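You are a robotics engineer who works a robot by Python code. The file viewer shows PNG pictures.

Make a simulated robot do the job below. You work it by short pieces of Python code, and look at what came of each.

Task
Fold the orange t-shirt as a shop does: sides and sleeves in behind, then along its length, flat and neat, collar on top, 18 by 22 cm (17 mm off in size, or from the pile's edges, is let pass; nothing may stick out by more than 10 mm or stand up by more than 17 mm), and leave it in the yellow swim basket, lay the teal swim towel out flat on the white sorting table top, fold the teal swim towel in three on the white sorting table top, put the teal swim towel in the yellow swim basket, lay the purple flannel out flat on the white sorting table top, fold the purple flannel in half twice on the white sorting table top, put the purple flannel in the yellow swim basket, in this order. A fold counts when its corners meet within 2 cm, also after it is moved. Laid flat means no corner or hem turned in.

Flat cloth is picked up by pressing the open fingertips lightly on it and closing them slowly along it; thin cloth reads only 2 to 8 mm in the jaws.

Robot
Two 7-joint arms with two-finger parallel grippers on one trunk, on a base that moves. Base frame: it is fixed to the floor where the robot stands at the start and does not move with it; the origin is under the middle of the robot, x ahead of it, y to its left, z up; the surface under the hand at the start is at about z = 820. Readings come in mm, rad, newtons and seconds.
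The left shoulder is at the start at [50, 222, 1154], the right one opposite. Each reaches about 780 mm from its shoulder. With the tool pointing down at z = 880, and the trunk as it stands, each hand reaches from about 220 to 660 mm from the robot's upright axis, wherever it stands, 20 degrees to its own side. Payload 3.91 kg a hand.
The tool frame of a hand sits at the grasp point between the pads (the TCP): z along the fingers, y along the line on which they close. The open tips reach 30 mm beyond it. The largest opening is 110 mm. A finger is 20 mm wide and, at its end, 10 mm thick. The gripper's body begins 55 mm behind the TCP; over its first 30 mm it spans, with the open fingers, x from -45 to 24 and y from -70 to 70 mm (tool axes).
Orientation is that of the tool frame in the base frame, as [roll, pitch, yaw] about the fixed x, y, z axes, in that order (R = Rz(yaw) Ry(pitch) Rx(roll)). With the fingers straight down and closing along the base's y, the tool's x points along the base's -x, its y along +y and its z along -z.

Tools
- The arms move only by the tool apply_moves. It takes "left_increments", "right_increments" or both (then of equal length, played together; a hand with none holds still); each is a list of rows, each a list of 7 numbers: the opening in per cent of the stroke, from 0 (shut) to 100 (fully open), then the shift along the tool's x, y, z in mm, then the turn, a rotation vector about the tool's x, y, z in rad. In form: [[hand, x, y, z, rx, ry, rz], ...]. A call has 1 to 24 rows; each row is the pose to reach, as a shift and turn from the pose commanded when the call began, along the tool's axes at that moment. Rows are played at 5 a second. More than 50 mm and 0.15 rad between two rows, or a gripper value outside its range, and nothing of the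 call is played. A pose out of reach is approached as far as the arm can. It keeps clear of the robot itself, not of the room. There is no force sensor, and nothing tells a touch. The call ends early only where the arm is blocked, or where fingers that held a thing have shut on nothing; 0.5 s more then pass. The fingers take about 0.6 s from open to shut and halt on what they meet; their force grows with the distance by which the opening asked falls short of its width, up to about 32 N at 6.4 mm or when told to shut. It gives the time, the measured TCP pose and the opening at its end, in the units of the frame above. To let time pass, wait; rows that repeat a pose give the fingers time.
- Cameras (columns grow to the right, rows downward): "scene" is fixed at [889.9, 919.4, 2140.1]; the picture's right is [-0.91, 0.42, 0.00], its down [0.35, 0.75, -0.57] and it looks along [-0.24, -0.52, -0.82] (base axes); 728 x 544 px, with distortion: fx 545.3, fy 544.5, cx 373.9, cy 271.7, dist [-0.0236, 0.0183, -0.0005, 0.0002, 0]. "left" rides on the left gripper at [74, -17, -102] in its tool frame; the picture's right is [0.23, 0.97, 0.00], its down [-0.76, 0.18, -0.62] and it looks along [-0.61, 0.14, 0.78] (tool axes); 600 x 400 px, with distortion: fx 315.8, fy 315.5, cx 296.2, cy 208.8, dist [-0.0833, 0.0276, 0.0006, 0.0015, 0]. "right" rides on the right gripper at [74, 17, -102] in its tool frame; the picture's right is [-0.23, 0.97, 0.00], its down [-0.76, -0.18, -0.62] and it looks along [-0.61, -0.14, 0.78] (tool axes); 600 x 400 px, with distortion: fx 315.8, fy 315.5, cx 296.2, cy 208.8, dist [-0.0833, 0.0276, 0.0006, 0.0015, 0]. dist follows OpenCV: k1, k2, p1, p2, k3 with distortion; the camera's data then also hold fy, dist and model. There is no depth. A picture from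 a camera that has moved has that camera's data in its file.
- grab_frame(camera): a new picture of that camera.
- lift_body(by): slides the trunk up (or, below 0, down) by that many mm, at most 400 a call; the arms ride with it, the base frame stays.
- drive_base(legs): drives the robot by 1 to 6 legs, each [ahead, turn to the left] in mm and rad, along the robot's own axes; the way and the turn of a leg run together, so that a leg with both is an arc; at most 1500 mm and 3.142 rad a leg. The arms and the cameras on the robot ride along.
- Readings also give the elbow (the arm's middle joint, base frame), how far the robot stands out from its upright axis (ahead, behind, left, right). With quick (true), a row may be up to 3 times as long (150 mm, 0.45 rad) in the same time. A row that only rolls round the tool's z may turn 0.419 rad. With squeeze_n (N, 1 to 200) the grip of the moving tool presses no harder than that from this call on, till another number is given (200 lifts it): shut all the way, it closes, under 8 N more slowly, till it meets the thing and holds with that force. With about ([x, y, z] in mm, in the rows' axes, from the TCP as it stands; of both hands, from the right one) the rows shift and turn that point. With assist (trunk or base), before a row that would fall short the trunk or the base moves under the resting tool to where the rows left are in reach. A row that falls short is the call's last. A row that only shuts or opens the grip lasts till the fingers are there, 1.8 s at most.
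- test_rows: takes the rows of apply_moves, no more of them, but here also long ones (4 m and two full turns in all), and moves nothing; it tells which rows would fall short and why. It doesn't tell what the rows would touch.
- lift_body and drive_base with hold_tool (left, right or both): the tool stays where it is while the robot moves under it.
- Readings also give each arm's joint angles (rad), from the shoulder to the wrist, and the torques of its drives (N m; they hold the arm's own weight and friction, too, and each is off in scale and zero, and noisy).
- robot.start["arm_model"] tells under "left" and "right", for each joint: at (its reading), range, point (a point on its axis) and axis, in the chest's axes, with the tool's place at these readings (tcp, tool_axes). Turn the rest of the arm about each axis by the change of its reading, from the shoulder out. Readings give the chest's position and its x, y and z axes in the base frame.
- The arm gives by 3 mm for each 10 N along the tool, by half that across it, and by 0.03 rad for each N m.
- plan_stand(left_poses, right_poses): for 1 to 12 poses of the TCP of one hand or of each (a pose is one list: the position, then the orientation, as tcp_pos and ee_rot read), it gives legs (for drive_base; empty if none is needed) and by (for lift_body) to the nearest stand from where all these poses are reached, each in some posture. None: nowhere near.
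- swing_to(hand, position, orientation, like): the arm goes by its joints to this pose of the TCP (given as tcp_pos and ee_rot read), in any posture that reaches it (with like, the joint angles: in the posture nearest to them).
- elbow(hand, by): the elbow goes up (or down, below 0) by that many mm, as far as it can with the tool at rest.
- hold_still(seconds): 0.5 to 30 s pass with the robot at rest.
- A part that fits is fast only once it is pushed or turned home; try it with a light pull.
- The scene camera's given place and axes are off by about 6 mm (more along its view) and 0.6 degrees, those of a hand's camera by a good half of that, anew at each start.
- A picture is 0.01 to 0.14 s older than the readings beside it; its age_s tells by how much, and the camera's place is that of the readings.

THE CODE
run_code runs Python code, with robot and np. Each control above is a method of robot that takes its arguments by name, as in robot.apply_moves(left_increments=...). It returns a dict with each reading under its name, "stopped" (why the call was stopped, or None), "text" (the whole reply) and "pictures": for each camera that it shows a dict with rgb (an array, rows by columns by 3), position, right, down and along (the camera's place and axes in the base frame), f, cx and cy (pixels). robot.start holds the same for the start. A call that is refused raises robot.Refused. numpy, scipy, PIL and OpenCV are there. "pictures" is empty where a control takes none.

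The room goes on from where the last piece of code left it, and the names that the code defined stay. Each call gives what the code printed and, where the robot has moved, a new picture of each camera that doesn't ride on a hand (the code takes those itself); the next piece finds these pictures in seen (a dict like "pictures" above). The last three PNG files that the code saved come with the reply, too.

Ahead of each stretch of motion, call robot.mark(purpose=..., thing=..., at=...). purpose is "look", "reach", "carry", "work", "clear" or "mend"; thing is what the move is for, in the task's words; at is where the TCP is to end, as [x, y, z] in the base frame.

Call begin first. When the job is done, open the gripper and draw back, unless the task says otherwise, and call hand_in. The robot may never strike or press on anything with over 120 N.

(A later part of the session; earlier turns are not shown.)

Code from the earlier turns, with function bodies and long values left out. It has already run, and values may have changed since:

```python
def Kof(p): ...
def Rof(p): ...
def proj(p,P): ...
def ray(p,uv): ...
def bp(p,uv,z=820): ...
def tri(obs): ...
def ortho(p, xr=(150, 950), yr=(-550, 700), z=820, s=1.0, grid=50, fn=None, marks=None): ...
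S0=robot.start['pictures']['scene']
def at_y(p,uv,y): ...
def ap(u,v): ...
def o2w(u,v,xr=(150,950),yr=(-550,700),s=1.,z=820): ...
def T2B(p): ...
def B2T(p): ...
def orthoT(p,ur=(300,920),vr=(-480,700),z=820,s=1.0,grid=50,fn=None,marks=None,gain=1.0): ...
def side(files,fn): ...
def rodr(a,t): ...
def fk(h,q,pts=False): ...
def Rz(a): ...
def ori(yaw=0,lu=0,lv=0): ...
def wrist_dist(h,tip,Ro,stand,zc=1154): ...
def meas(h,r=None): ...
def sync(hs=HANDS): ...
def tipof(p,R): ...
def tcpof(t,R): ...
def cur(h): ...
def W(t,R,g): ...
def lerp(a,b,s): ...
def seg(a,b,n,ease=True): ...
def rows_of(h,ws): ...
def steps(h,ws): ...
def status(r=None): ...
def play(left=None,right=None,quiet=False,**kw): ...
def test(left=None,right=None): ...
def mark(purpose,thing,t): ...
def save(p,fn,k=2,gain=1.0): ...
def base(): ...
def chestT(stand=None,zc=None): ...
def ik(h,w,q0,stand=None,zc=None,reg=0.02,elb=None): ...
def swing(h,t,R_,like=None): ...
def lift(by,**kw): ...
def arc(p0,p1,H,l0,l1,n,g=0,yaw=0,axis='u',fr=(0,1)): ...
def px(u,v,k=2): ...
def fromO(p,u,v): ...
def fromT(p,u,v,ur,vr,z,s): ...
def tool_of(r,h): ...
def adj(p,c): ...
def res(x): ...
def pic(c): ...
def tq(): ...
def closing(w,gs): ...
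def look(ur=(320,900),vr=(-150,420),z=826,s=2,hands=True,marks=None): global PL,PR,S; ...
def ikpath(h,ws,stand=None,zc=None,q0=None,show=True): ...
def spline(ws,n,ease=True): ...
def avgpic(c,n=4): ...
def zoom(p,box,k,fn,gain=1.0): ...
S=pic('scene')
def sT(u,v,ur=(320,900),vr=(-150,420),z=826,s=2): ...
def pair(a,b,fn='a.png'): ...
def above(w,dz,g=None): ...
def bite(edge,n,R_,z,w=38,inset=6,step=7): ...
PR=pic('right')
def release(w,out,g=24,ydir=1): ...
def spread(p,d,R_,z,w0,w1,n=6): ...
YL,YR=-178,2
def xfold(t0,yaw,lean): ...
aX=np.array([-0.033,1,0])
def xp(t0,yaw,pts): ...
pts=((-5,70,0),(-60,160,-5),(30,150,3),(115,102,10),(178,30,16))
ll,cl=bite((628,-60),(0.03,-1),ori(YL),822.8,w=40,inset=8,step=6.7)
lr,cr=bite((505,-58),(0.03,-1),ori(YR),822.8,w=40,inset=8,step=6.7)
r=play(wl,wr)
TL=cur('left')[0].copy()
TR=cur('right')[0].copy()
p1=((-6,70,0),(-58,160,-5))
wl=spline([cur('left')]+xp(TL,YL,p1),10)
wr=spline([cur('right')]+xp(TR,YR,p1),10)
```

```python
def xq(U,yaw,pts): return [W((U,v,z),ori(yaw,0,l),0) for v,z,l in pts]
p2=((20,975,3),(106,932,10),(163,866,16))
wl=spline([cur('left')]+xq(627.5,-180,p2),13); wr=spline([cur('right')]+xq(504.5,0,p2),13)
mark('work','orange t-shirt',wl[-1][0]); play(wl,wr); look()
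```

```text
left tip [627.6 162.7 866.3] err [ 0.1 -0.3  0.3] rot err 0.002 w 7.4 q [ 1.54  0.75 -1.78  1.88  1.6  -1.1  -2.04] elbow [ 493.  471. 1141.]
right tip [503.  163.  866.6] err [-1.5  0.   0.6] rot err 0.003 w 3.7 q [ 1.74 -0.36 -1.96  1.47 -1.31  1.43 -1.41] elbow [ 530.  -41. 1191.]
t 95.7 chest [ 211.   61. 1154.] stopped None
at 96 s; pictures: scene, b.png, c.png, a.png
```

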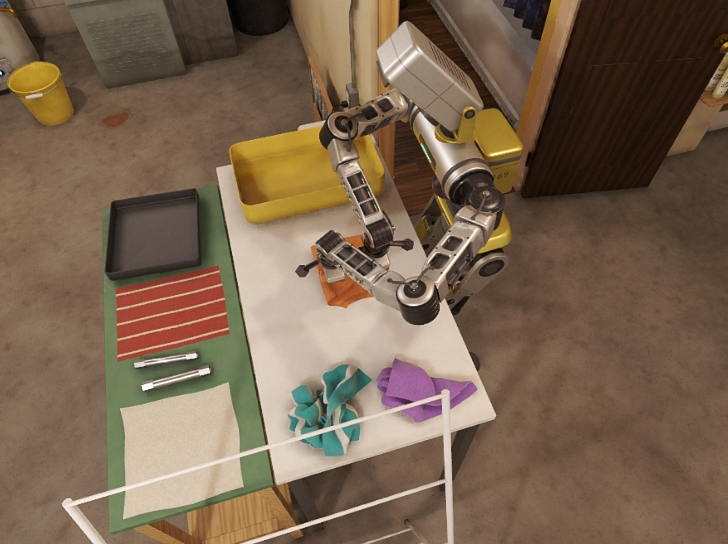

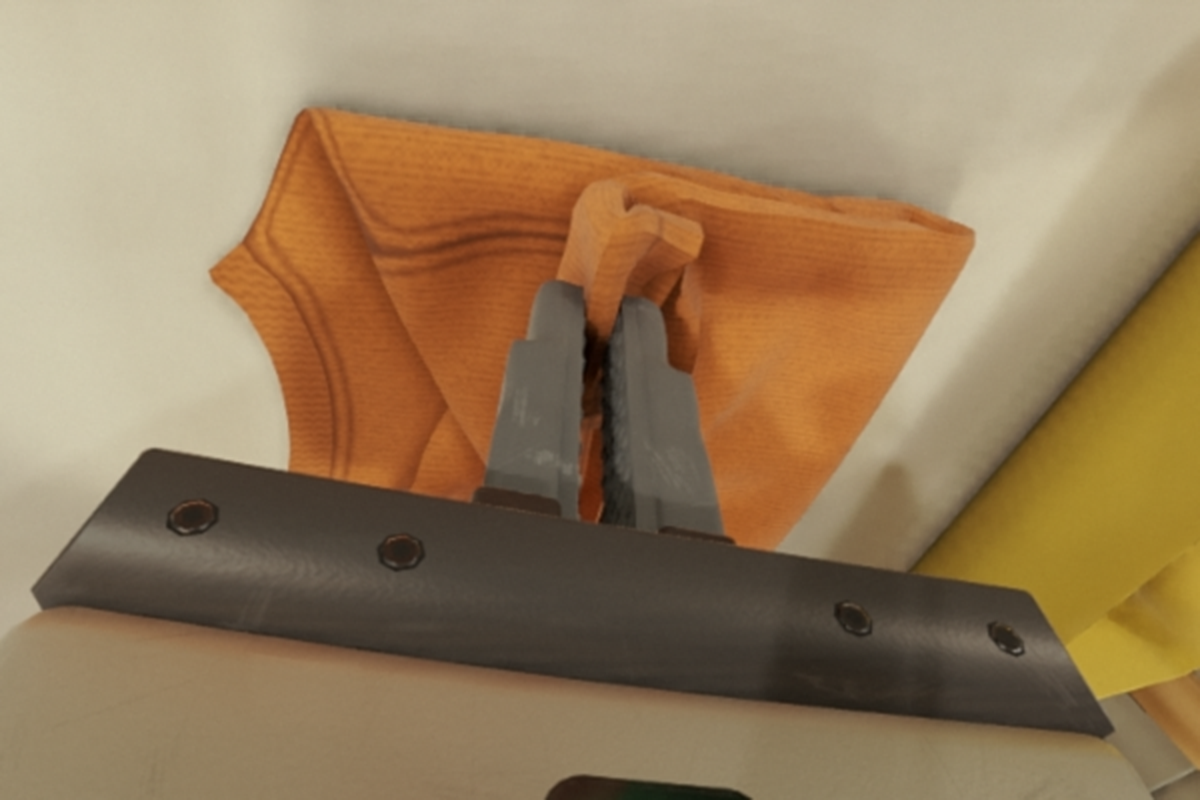

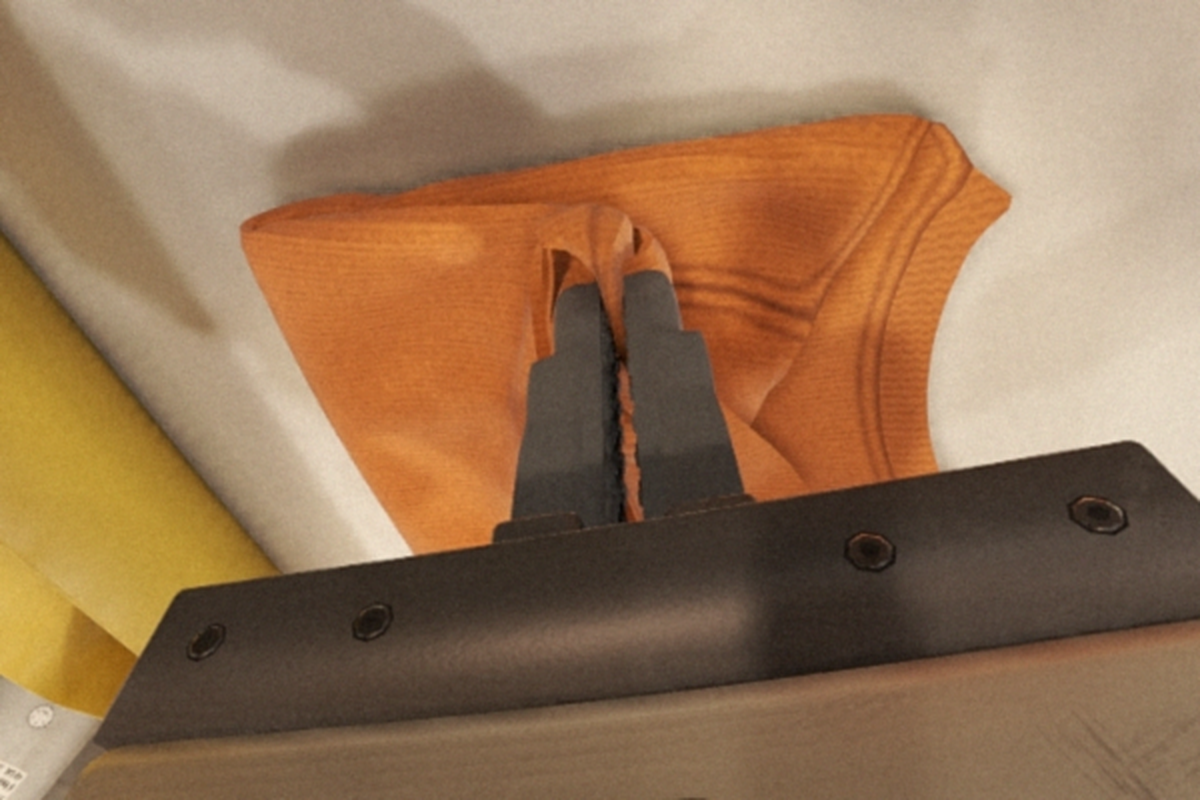

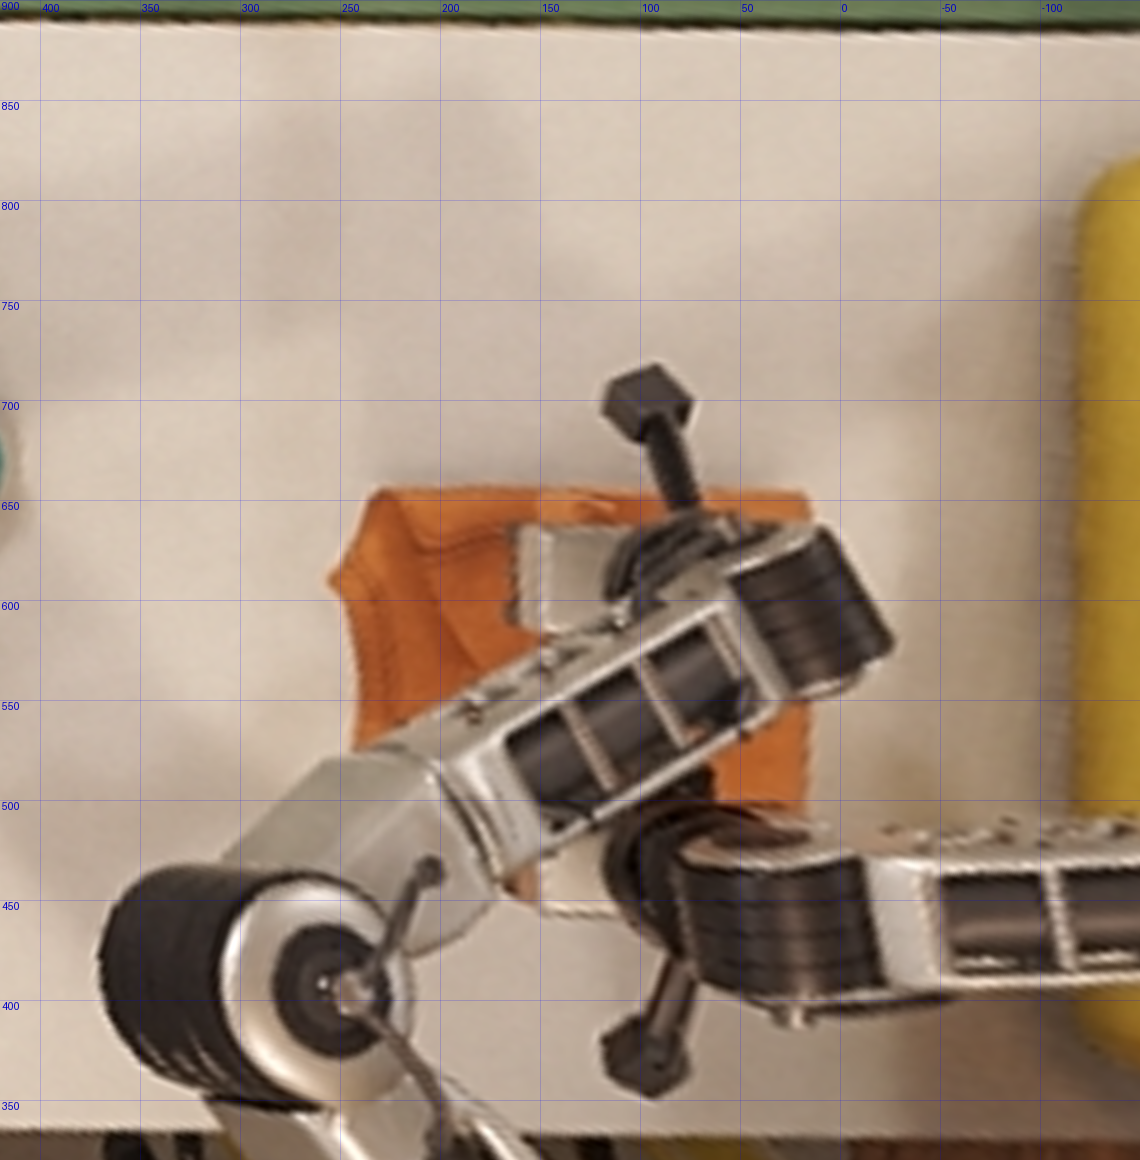

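```python
X,e=tri([(PL,px(974,238)),(S,sT(807,494))]); print('far fold corner',B2T(X).round(1),np.round(e,1))
X,e=tri([(PL,px(209,272)),(S,sT(326,581))]); print('far neck',B2T(X).round(1),np.round(e,1))
for z in (832,838,844): print(z,B2T(bp(PR,px(241,232),z)).round(1),B2T(bp(PL,px(974,238),z)).round(1))
print(B2T(bp(PR,px(1011,202),824)).round(1),B2T(bp(PR,px(935,120),828)).round(1),B2T(bp(PL,px(308,107),828)).round(1))
```

```text
far fold corner [654.3  25.8 838.3] [0.3 0.3]
far neck [610.5 256.3 823.1] [1.5 1.5]
832 [[482.8  25.1 832. ]] [[652.5  17.6 832. ]]
838 [[480.8  32.1 838. ]] [[654.4  25.2 838. ]]
844 [[478.8  39.1 844. ]] [[656.4  32.9 844. ]]
[[503.5 252.6 824. ]] [[480.6 233.3 828. ]] [[658.7 230.5 828. ]]
at 96 s; pictures: none, as the robot has not moved
```

```python
def rel2(U,yaw): return [W((U,170,857),ori(yaw,0,14),0),W((U,176,849),ori(yaw,0,12),0),W((U,176,849),ori(yaw,0,11),20),W((U,176,855),ori(yaw,0,10),38),W((U,176,872),ori(yaw,0,7),38),W((U,172,892),ori(yaw,0,3),38),W((U,165,902),ori(yaw,0,0),38)]
wl=rel2(627.5,-180); wr=rel2(504.5,0)
mark('clear','orange t-shirt',wl[-1][0]); play(wl,wr); look()
```

```text
left tip [627.7 165.1 903.2] err [0.2 0.1 1.2] rot err 0.005 w 37.7 q [ 1.71  0.57 -1.82  1.85  1.63 -1.36 -1.88] elbow [ 521.  428. 1180.]
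right tip [503.7 164.9 902.5] err [-0.8 -0.1  0.5] rot err 0.004 w 37.7 q [ 1.76 -0.11 -1.8   1.74 -1.43  1.3  -1.34] elbow [ 549. -110. 1198.]
t 97.9 chest [ 211.   62. 1148.] stopped None
at 98 s; pictures: scene, b.png, c.png, a.png
```

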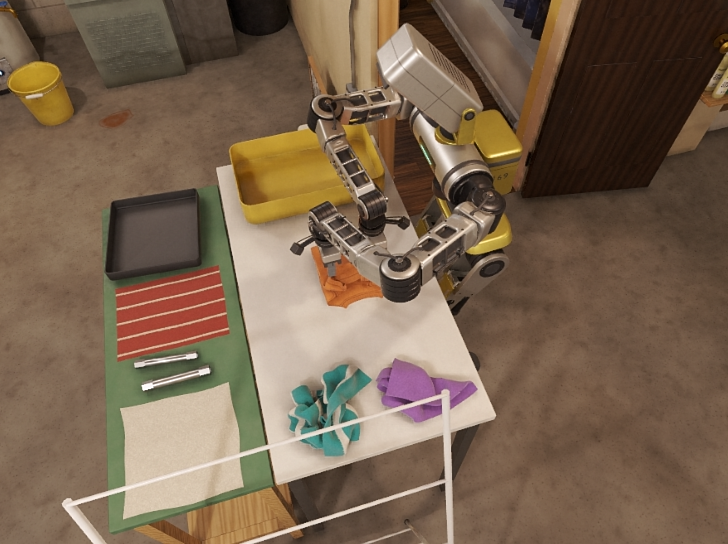

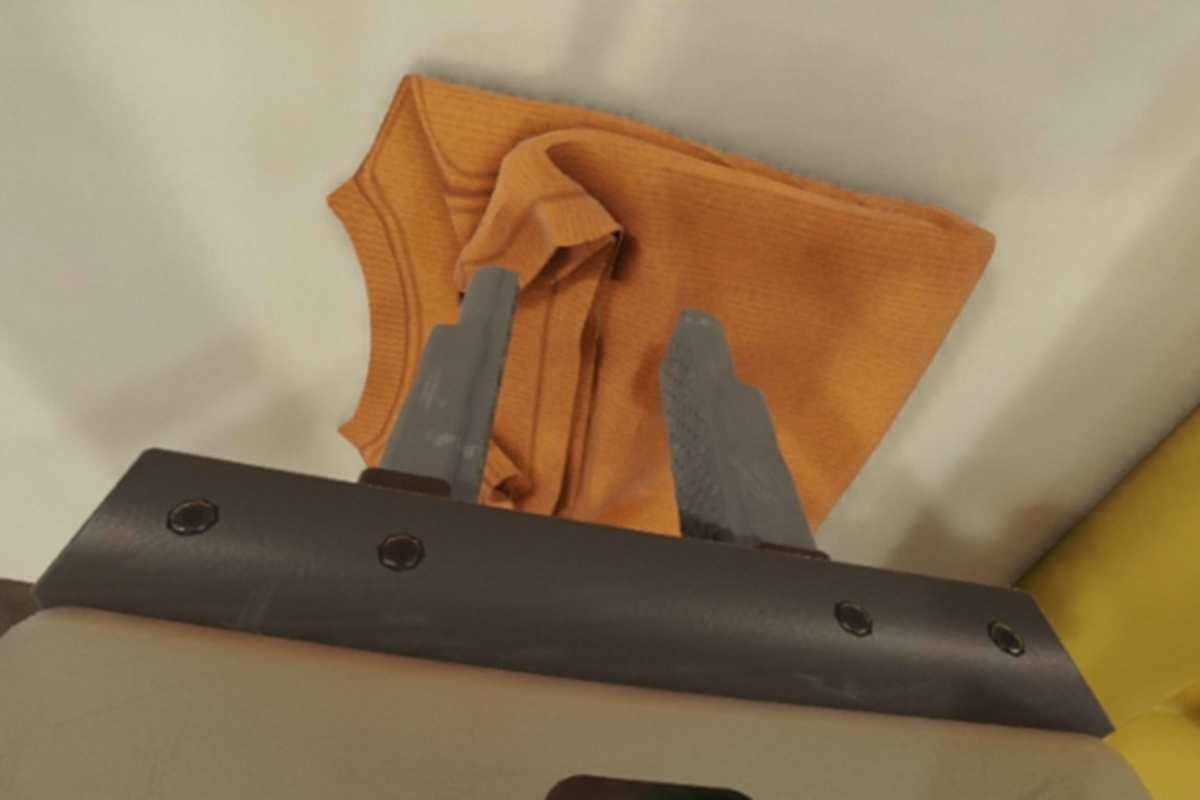

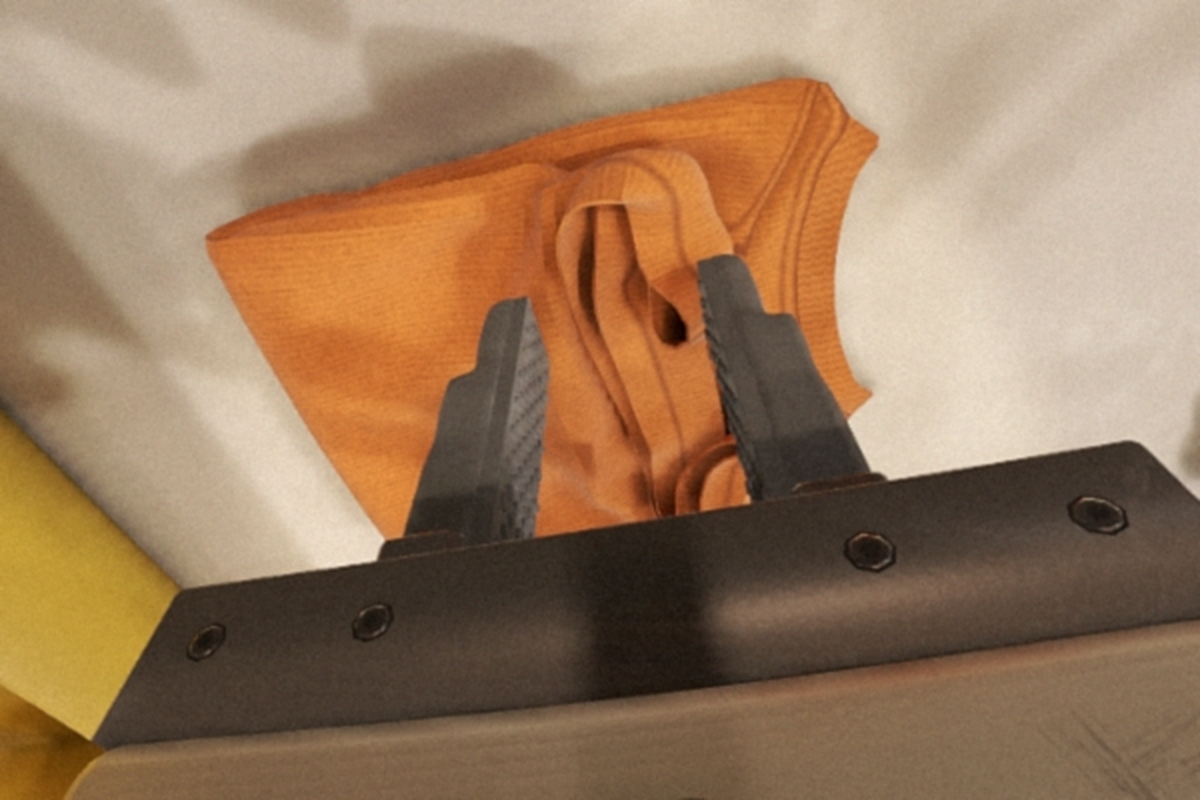

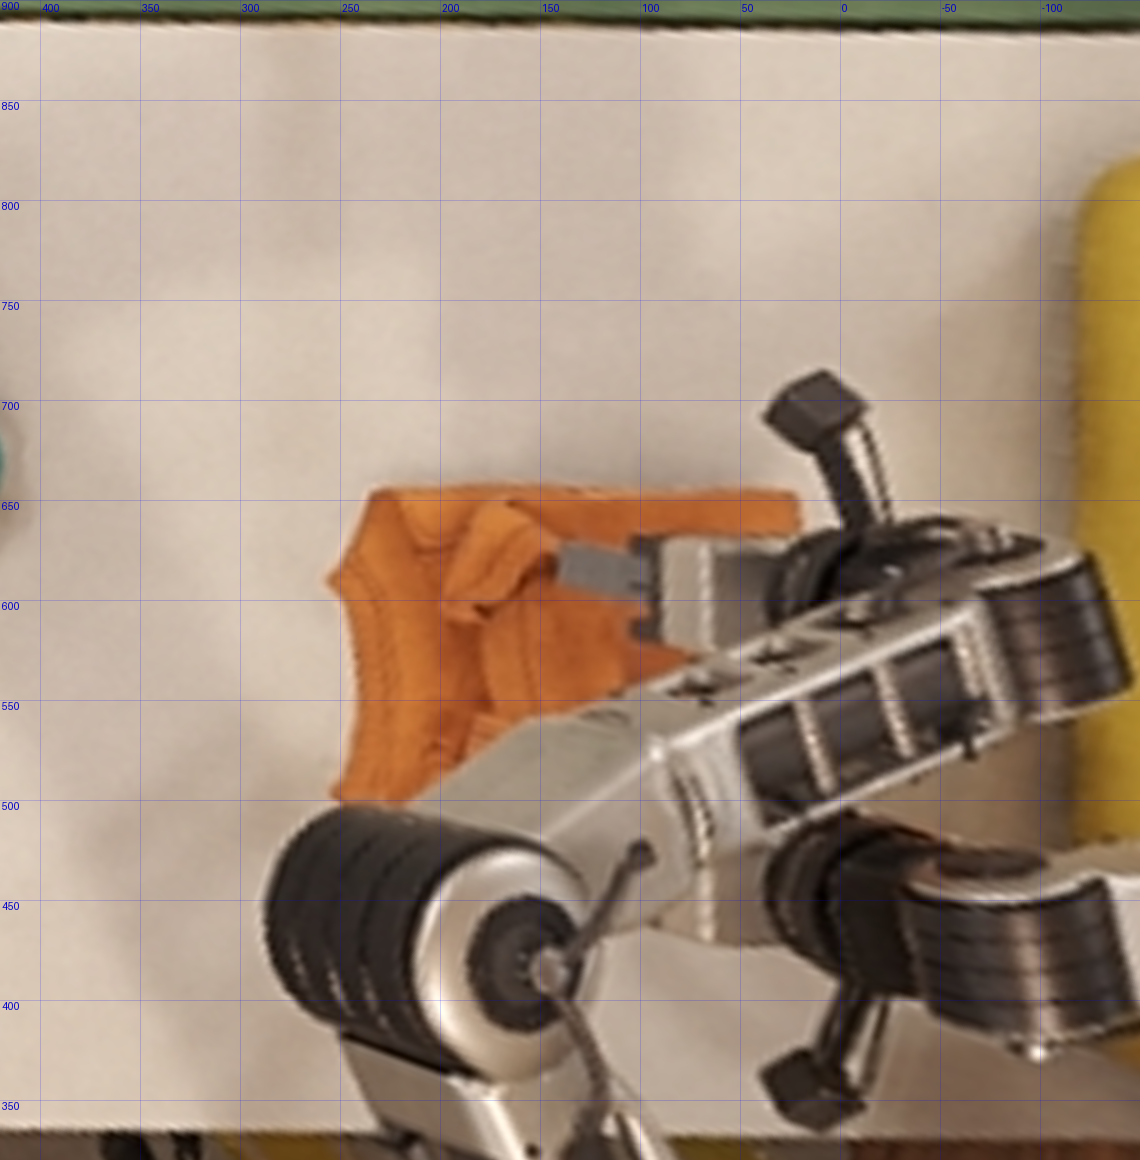

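```python
ll,sl=spread((627,118),(0,1),ori(-180,0,-1.2),828.5,4,108,n=8)
lr,sr=spread((507,118),(0,1),ori(0,0,-1.2),828.5,4,108,n=8)
wl=spline([cur('left'),W((627,130,895),ll[1],10),above(ll,30),ll],7)+sl+[above(sl[-1],8),above(sl[-1],30),above(sl[-1],55)]
wr=spline([cur('right'),W((506,130,895),lr[1],10),above(lr,30),lr],7)+sr+[above(sr[-1],8),above(sr[-1],30),above(sr[-1],55)]
print(steps('left',wl),steps('right',wr)); r=test(wl,wr)
if 'every row' in r['text']:
    mark('work','orange t-shirt',sl[-1][0]); play(wl,wr); look()
```

```text
(np.float64(25.0), 0.007973591195844846) (np.float64(25.0), 0.0079710473990574)
every row is in reach
left tip [627.2 171.9 885.6] err [ 0.2 -0.1  1. ] rot err 0.005 w 107.7 q [ 1.7   0.57 -1.86  1.85  1.61 -1.34 -1.88] elbow [ 521.  429. 1174.]
right tip [506.1 172.  885.4] err [-0.9  0.   0.8] rot err 0.003 w 108.0 q [ 1.7  -0.12 -1.81  1.72 -1.49  1.28 -1.33] elbow [ 552. -107. 1180.]
t 102.3 chest [ 211.   61. 1147.] stopped None
at 102 s; pictures: scene, b.png, c.png, a.png
```

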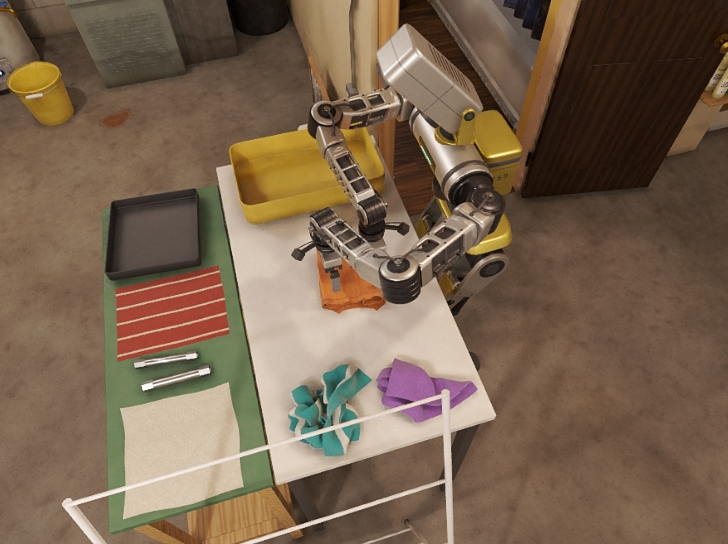

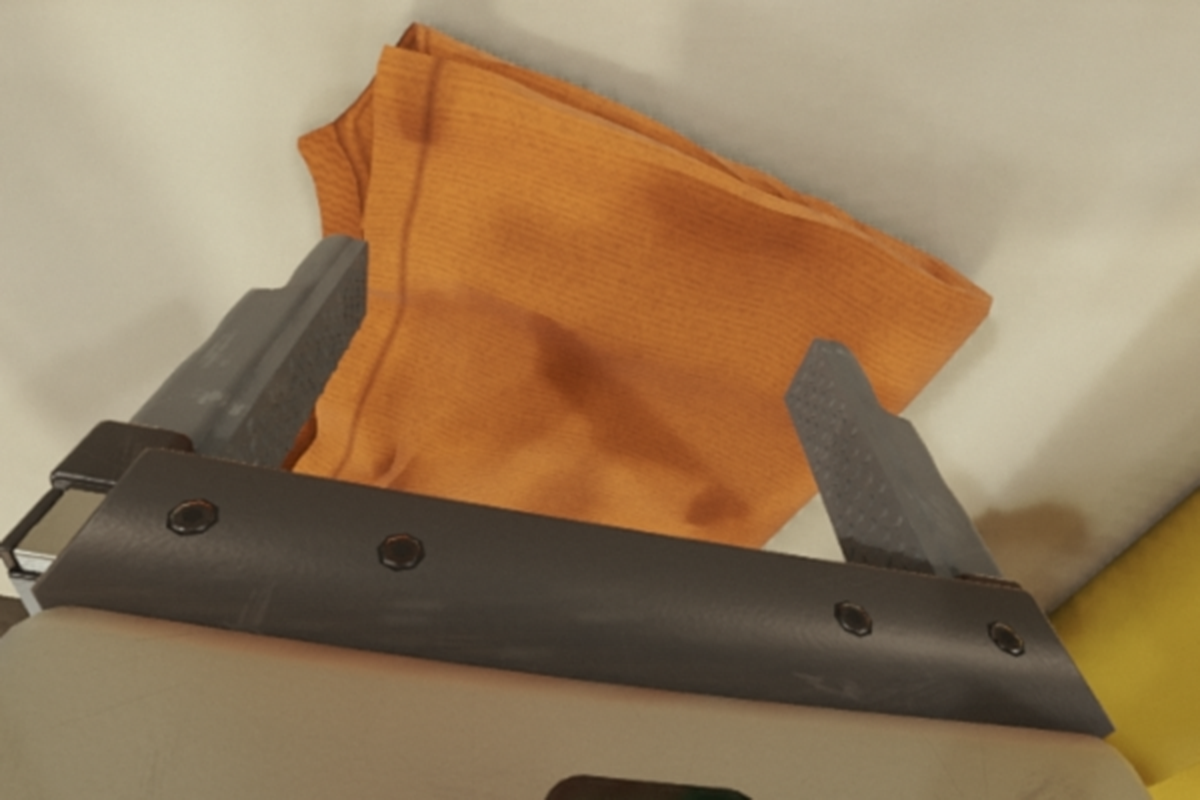

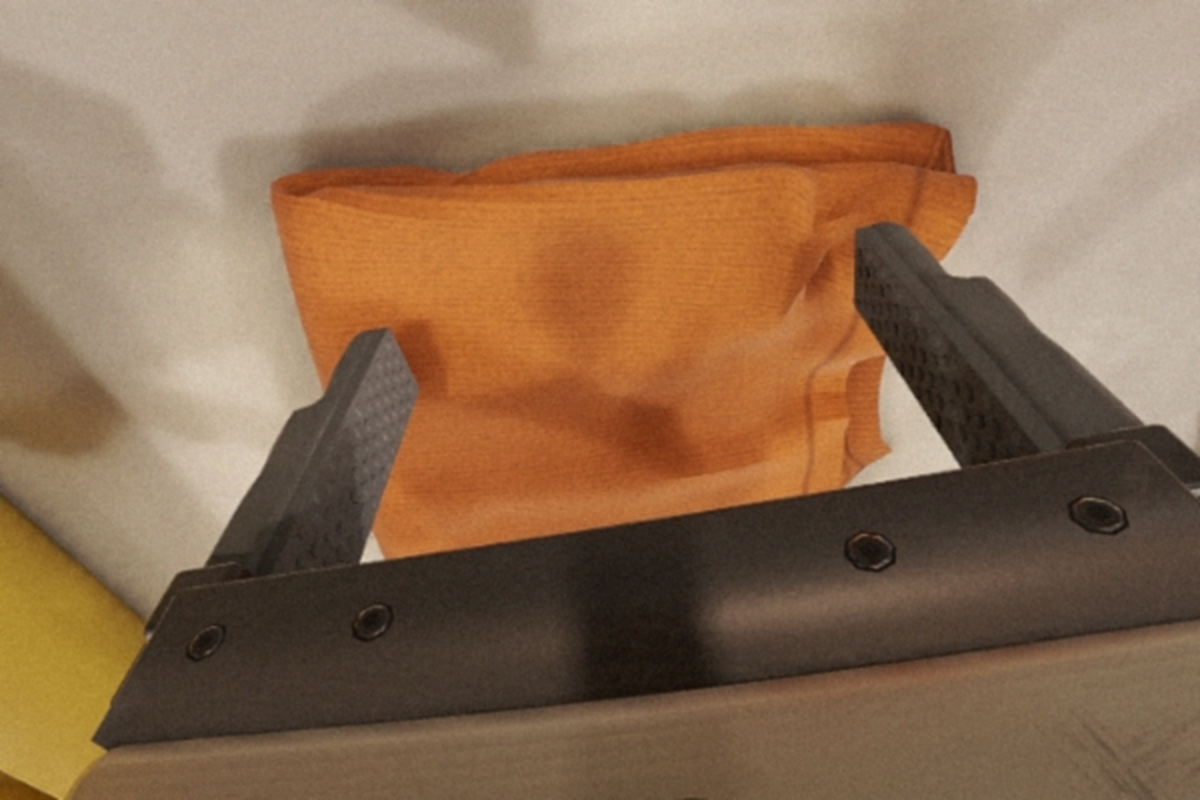

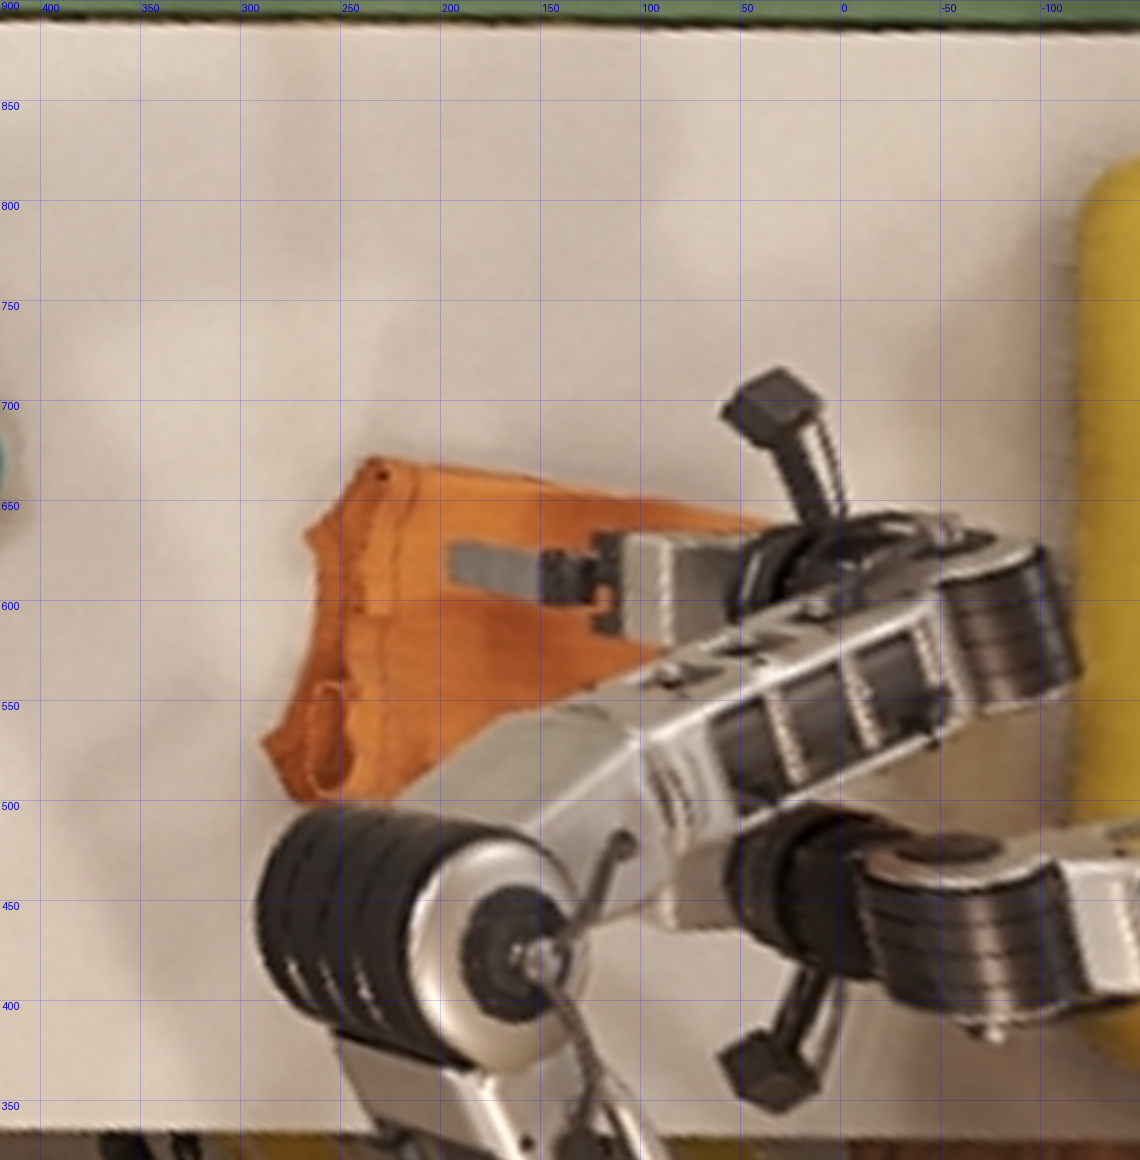

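```python
for nm,p,a,b in (('far neck',PL,(298,138),(304,535)),('far hem corner',PL,(384,45),(378,468)),('far shoulder',PL,(413,22),(374,457))):
    X,e=tri([(p,px(*a)),(S,sT(*b))]); print(nm,B2T(X).round(1),np.round(e,1))
X,e=tri([(PL,px(298,138)),(PR,px(890,450))]); print('far neck hands',B2T(X).round(1),np.round(e,1))
pair(dict(p=PL,ur=(440,700),vr=(0,310),z=836,s=2.2,grid=20),dict(p=PR,ur=(440,700),vr=(0,310),z=836,s=2.2,grid=20))
zoom(S,(300,250,400,325),12,'b.png',1.2)
```

```text
far neck [633.8 267.7 824.4] [1.5 1.5]
far hem corner [668.  239.1 838.9] [1.1 1.1]
far shoulder [673.  234.7 828.3] [1.3 1.3]
far neck hands [634.4 268.5 821.2] [0.6 0.6]
at 102 s; pictures: a.png, b.png
```

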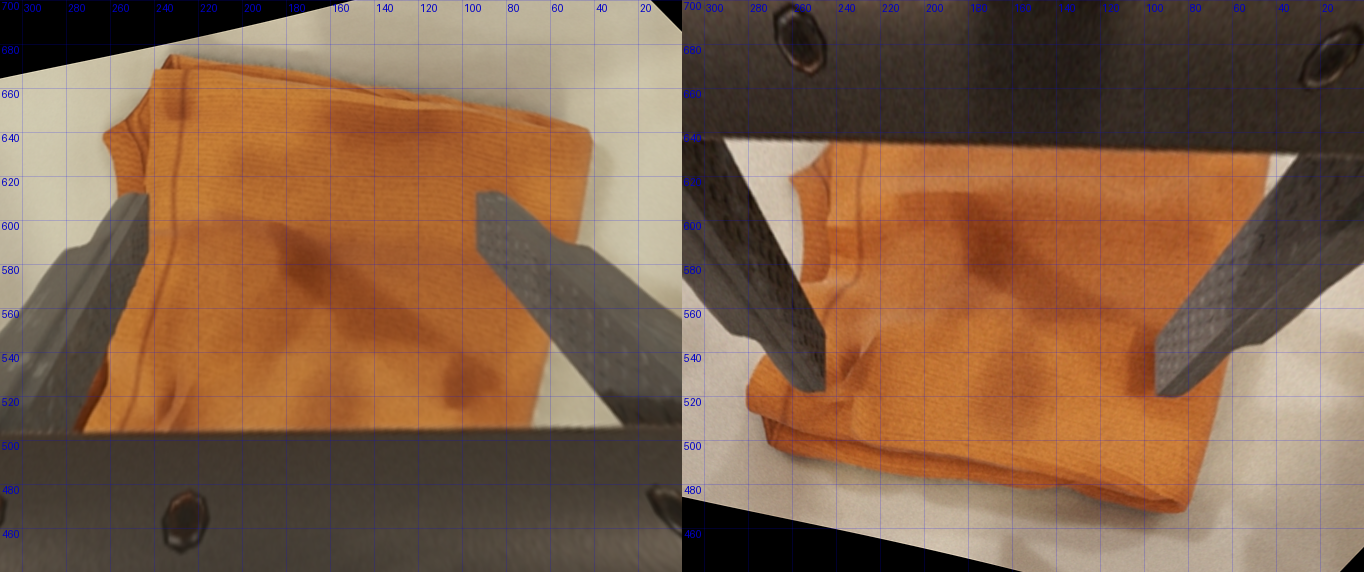

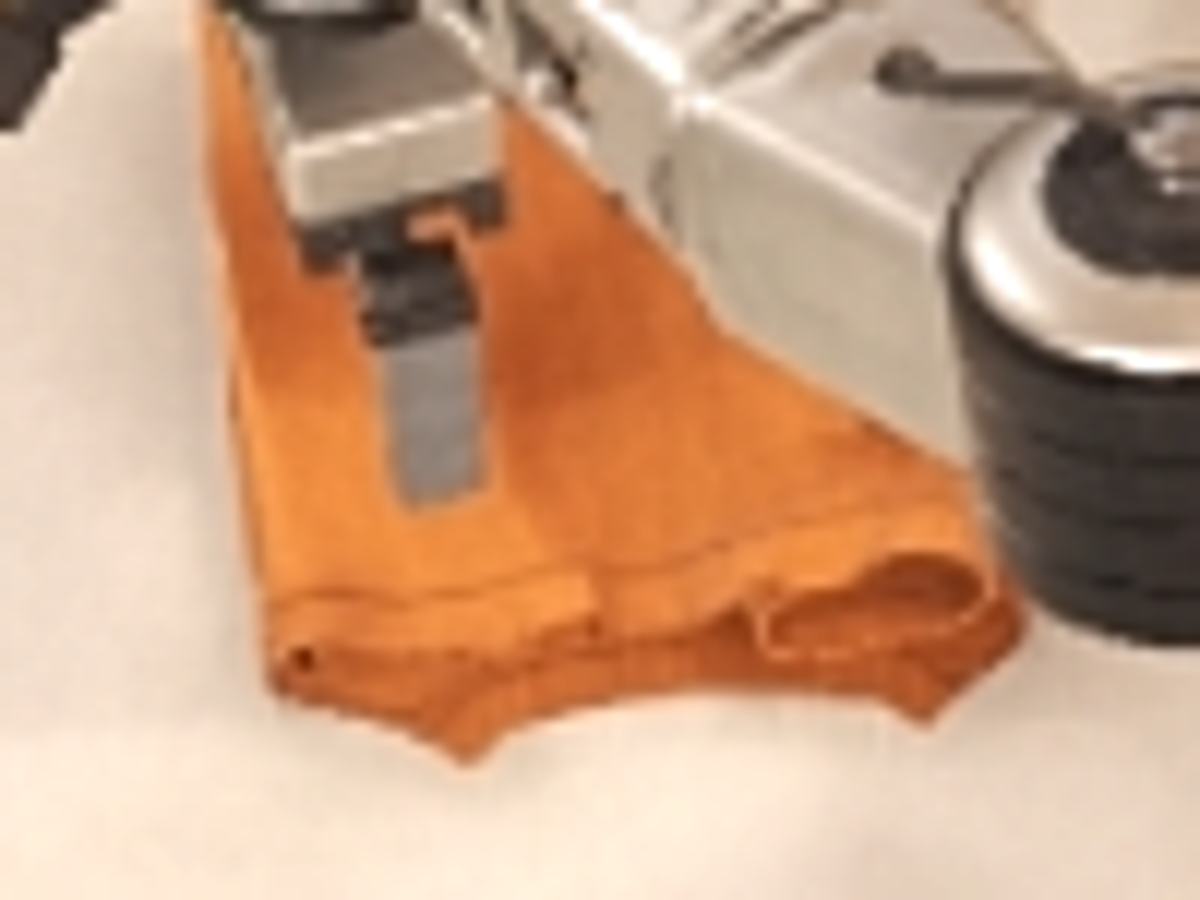

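```python
def rigid(ws0,c0,c1,ang,n):
    """move poses rigidly: point c0 goes to c1 while turning by ang (deg) about the vertical"""
    ss=np.arange(1,n+1)/n; ss=0.6*ss+0.4*(0.5-0.5*np.cos(np.pi*ss)); c0=np.array(c0,float); c1=np.array(c1,float)
    return [[W(c0+(c1-c0)*s+Rz(np.radians(ang*s))@(w[0]-c0),Rz(np.radians(ang*s))@w[1],w[2]) for s in ss] for w in ws0]
def test_at(stand,zc,left=None,right=None):
    """test rows as if the robot stood at stand with the chest at zc (from the present joint angles)"""
    c0,R0c=chestT(); c1,R1c=chestT(stand,zc); M=R0c@R1c.T
    f=lambda ws: None if ws is None else [W(c0+M@(w[0]-c1),M@w[1],w[2]) for w in ws]
    return test(f(left),f(right))
a=np.array([0.157,0.988,0]); b=np.array([0.988,-0.157,0]); F0=np.array([553.5,61,828.5]); c0=F0+75*a
dl=W(c0+62*b,ori(-189),70); dr=W(c0-62*b,ori(-9),70)
c1=np.array([417,20,828.5])
sl,sr=rigid([dl,dr],c0,c1,99,18)
for zc in (1147,1200,1234):
    print(zc,end=' '); test_at((211,61,0),zc,[dl]+sl[2::3],[dr]+sr[2::3])
for Ub in (-20,-60,-100):
  for lam in (55,65):
    gl=[W((330,82,900),ori(-90,-30),100),W((270,82,835),ori(-90,-lam),100),W((326,82,829),ori(-90,-lam),100),W((400,82,980),ori(-90,-30),0),W((450,82,1135),ori(-90,0),0)]
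    gr=[W((330,-42,900),ori(90,-30),100),W((270,-42,835),ori(90,-lam),100),W((326,-42,829),ori(90,-lam),100),W((400,-42,980),ori(90,-30),0),W((450,-42,1135),ori(90,0),0)]
    pre_l=[W((Ub+400,-40+62,950),ori(-135),70),W((Ub+400,82,950),ori(-90),70)]; pre_r=[W((Ub+350,-40-62,950),ori(45),70),W((Ub+400,-42,950),ori(90),70)]
    print(Ub,lam,end=' '); test_at((Ub,-60,0),1234,pre_l+gl,pre_r+gr)
```

```text
1147 every row is in reach
1200 every row is in reach
1234 every row is in reach
-20 55 left hand would fall short: row 4 (row 4: the arm would meet the robot's body; short by 22.0 mm and 0.087 rad; another posture of the arm reaches the last pose; with assist the robot looks for a place from which the rows are in reach)
right hand would fall short: row 2, 3, 4, 7 (row 2: joint 7 at its end (1 is at the shoulder); short by 21.0 mm and 0.227 rad; another posture of the arm reaches the last pose; with assist the robot looks for a place from which the rows are in reach)
-20 65 left hand would fall short: row 4, 5 (row 4: the arm would meet the robot's body; short by 37.0 mm and 0.227 rad; another posture of the arm reaches the last pose; with assist the robot looks for a place from which the rows are in reach)
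right hand would fall short: row 2, 3, 4, 5, 7 (row 2: joint 7 at its end (1 is at the shoulder); short by 21.0 mm and 0.227 rad; another posture of the arm reaches the last pose; with assist the robot looks for a place from which the rows are in reach)
-60 55 right hand would fall short: row 2, 3, 7 (row 2: joint 7 at its end (1 is at the shoulder); short by 21.0 mm and 0.227 rad; another posture of the arm reaches the last pose; with assist the robot looks for a place from which the rows are in reach)
-60 65 left hand would fall short: row 4 (row 4: the arm would meet the robot's body; short by 4.0 mm and 0.017 rad; another posture of the arm reaches the last pose; with assist the robot looks for a place from which the rows are in reach)
right hand would fall short: row 2, 3, 4, 7 (row 2: joint 7 at its end (1 is at the shoulder); short by 21.0 mm and 0.227 rad; another posture of the arm reaches the last pose; with assist the robot looks for a place from which the rows are in reach)
-100 55 right hand would fall short: row 2, 3, 7 (row 2: joint 7 at its end (1 is at the shoulder); short by 21.0 mm and 0.227 rad; another posture of the arm reaches the last pose; with assist the robot looks for a place from which the rows are in reach)
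-100 65 right hand would fall short: row 2, 3, 7 (row 2: joint 7 at its end (1 is at the shoulder); short by 21.0 mm and 0.227 rad; another posture of the arm reaches the last pose; with assist the robot looks for a place from which the rows are in reach)
at 102 s; pictures: scene
```

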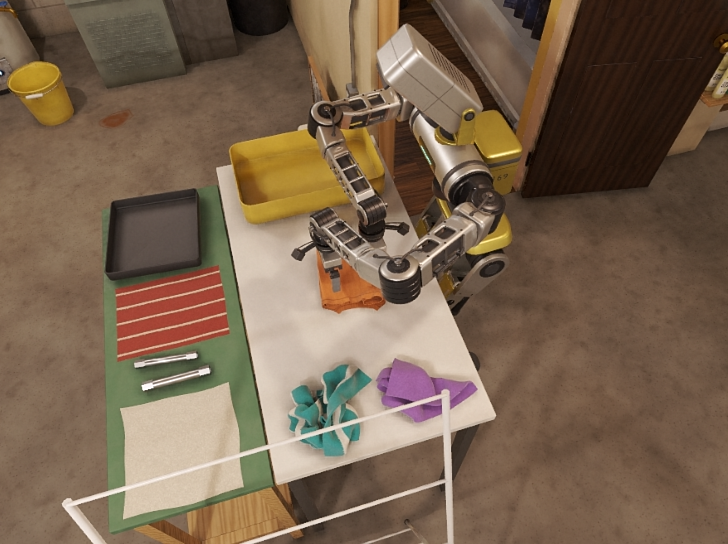

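```python
print('door corner',B2T(bp(S0,(648,187),0)).round(),'post',B2T(bp(S0,(395,178),0)).round())
c1=np.array([419,10,828.5])
sl,sr=rigid([dl,dr],c0,c1,99,18)
wl=spline([cur('left'),above(dl,30),dl],6)+[dl]; wr=spline([cur('right'),above(dr,30),dr],6)+[dr]
r=test(wl[-1:]+sl+[above(sl[-1],50)],wr[-1:]+sr+[above(sr[-1],50)])
if 'every row' in r['text']:
    mark('work','orange t-shirt',sl[-1][0]); play(wl,wr); r=play(sl,sr); look(ur=(250,700),vr=(-150,350),z=836)
```

```text
door corner [[-1245.  -473.     0.]] post [[  32. -936.    0.]]
right hand would fall short: row 19, 20 (row 19: joint 4 at its end (1 is at the shoulder); short by 4.0 mm and 0.035 rad; the last pose is in reach with the trunk moved by -200.0 mm; with assist the robot looks for a place from which the rows are in reach)
at 102 s; pictures: scene
```

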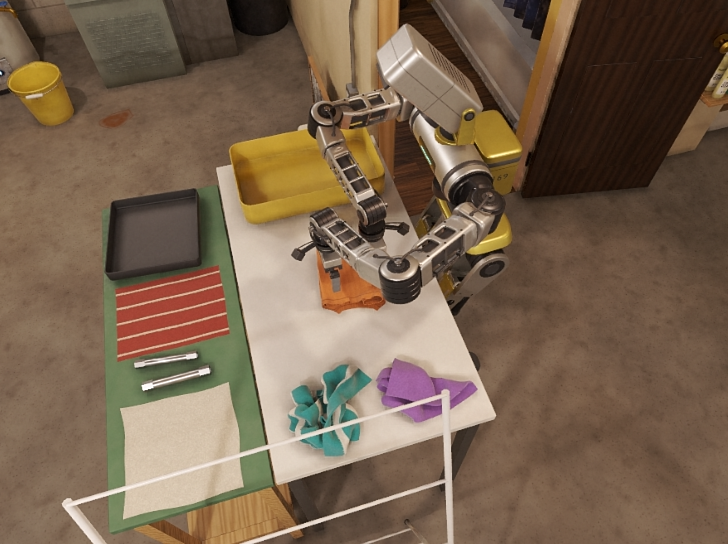

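```python
c1=np.array([419,50,828.5])
sl,sr=rigid([dl,dr],c0,c1,99,18)
def off(w,d,g=None): return W(w[0]+np.array(d,float),w[1],w[2] if g is None else g)
r=test(wl[-1:]+sl+[off(sl[-1],(0,0,25)),off(sl[-1],(25,0,70))],wr[-1:]+sr+[off(sr[-1],(0,0,25)),off(sr[-1],(25,0,70))])
if 'every row' in r['text']:
    mark('work','orange t-shirt',sl[-1][0]); play(wl,wr); r=play(sl,sr); look(ur=(250,700),vr=(-150,350),z=836)
```

```text
every row is in reach
left tip [626.6 124.8 831. ] err [ 0.  -0.6  2.5] rot err 0.005 w 68.8 q [ 1.56  0.42 -1.89  1.73  1.51 -1.25 -1.96] elbow [ 542.  386. 1142.]
right tip [503.  145.3 830. ] err [-1.   0.4  1.5] rot err 0.003 w 69.9 q [ 1.62 -0.09 -1.95  1.76 -1.59  1.19 -1.15] elbow [ 555. -118. 1158.]
t 103.9 chest [ 210.   61. 1150.] stopped None
left tip [419.8 111.3 830.7] err [ 0.7 -0.8  2.2] rot err 0.006 w 68.8 q [ 1.39  0.36 -1.87  2.39  1.18 -1.45  0.51] elbow [ 542.  370. 1093.]
right tip [417.8 -11.3 829.9] err [-1.2  0.7  1.4] rot err 0.005 w 69.9 q [ 1.82  0.23 -2.23  2.44 -1.89  1.   -2.49] elbow [ 547. -215. 1211.]
t 108.1 chest [ 211.   62. 1149.] stopped None
at 108 s; pictures: scene, b.png, c.png, a.png
```

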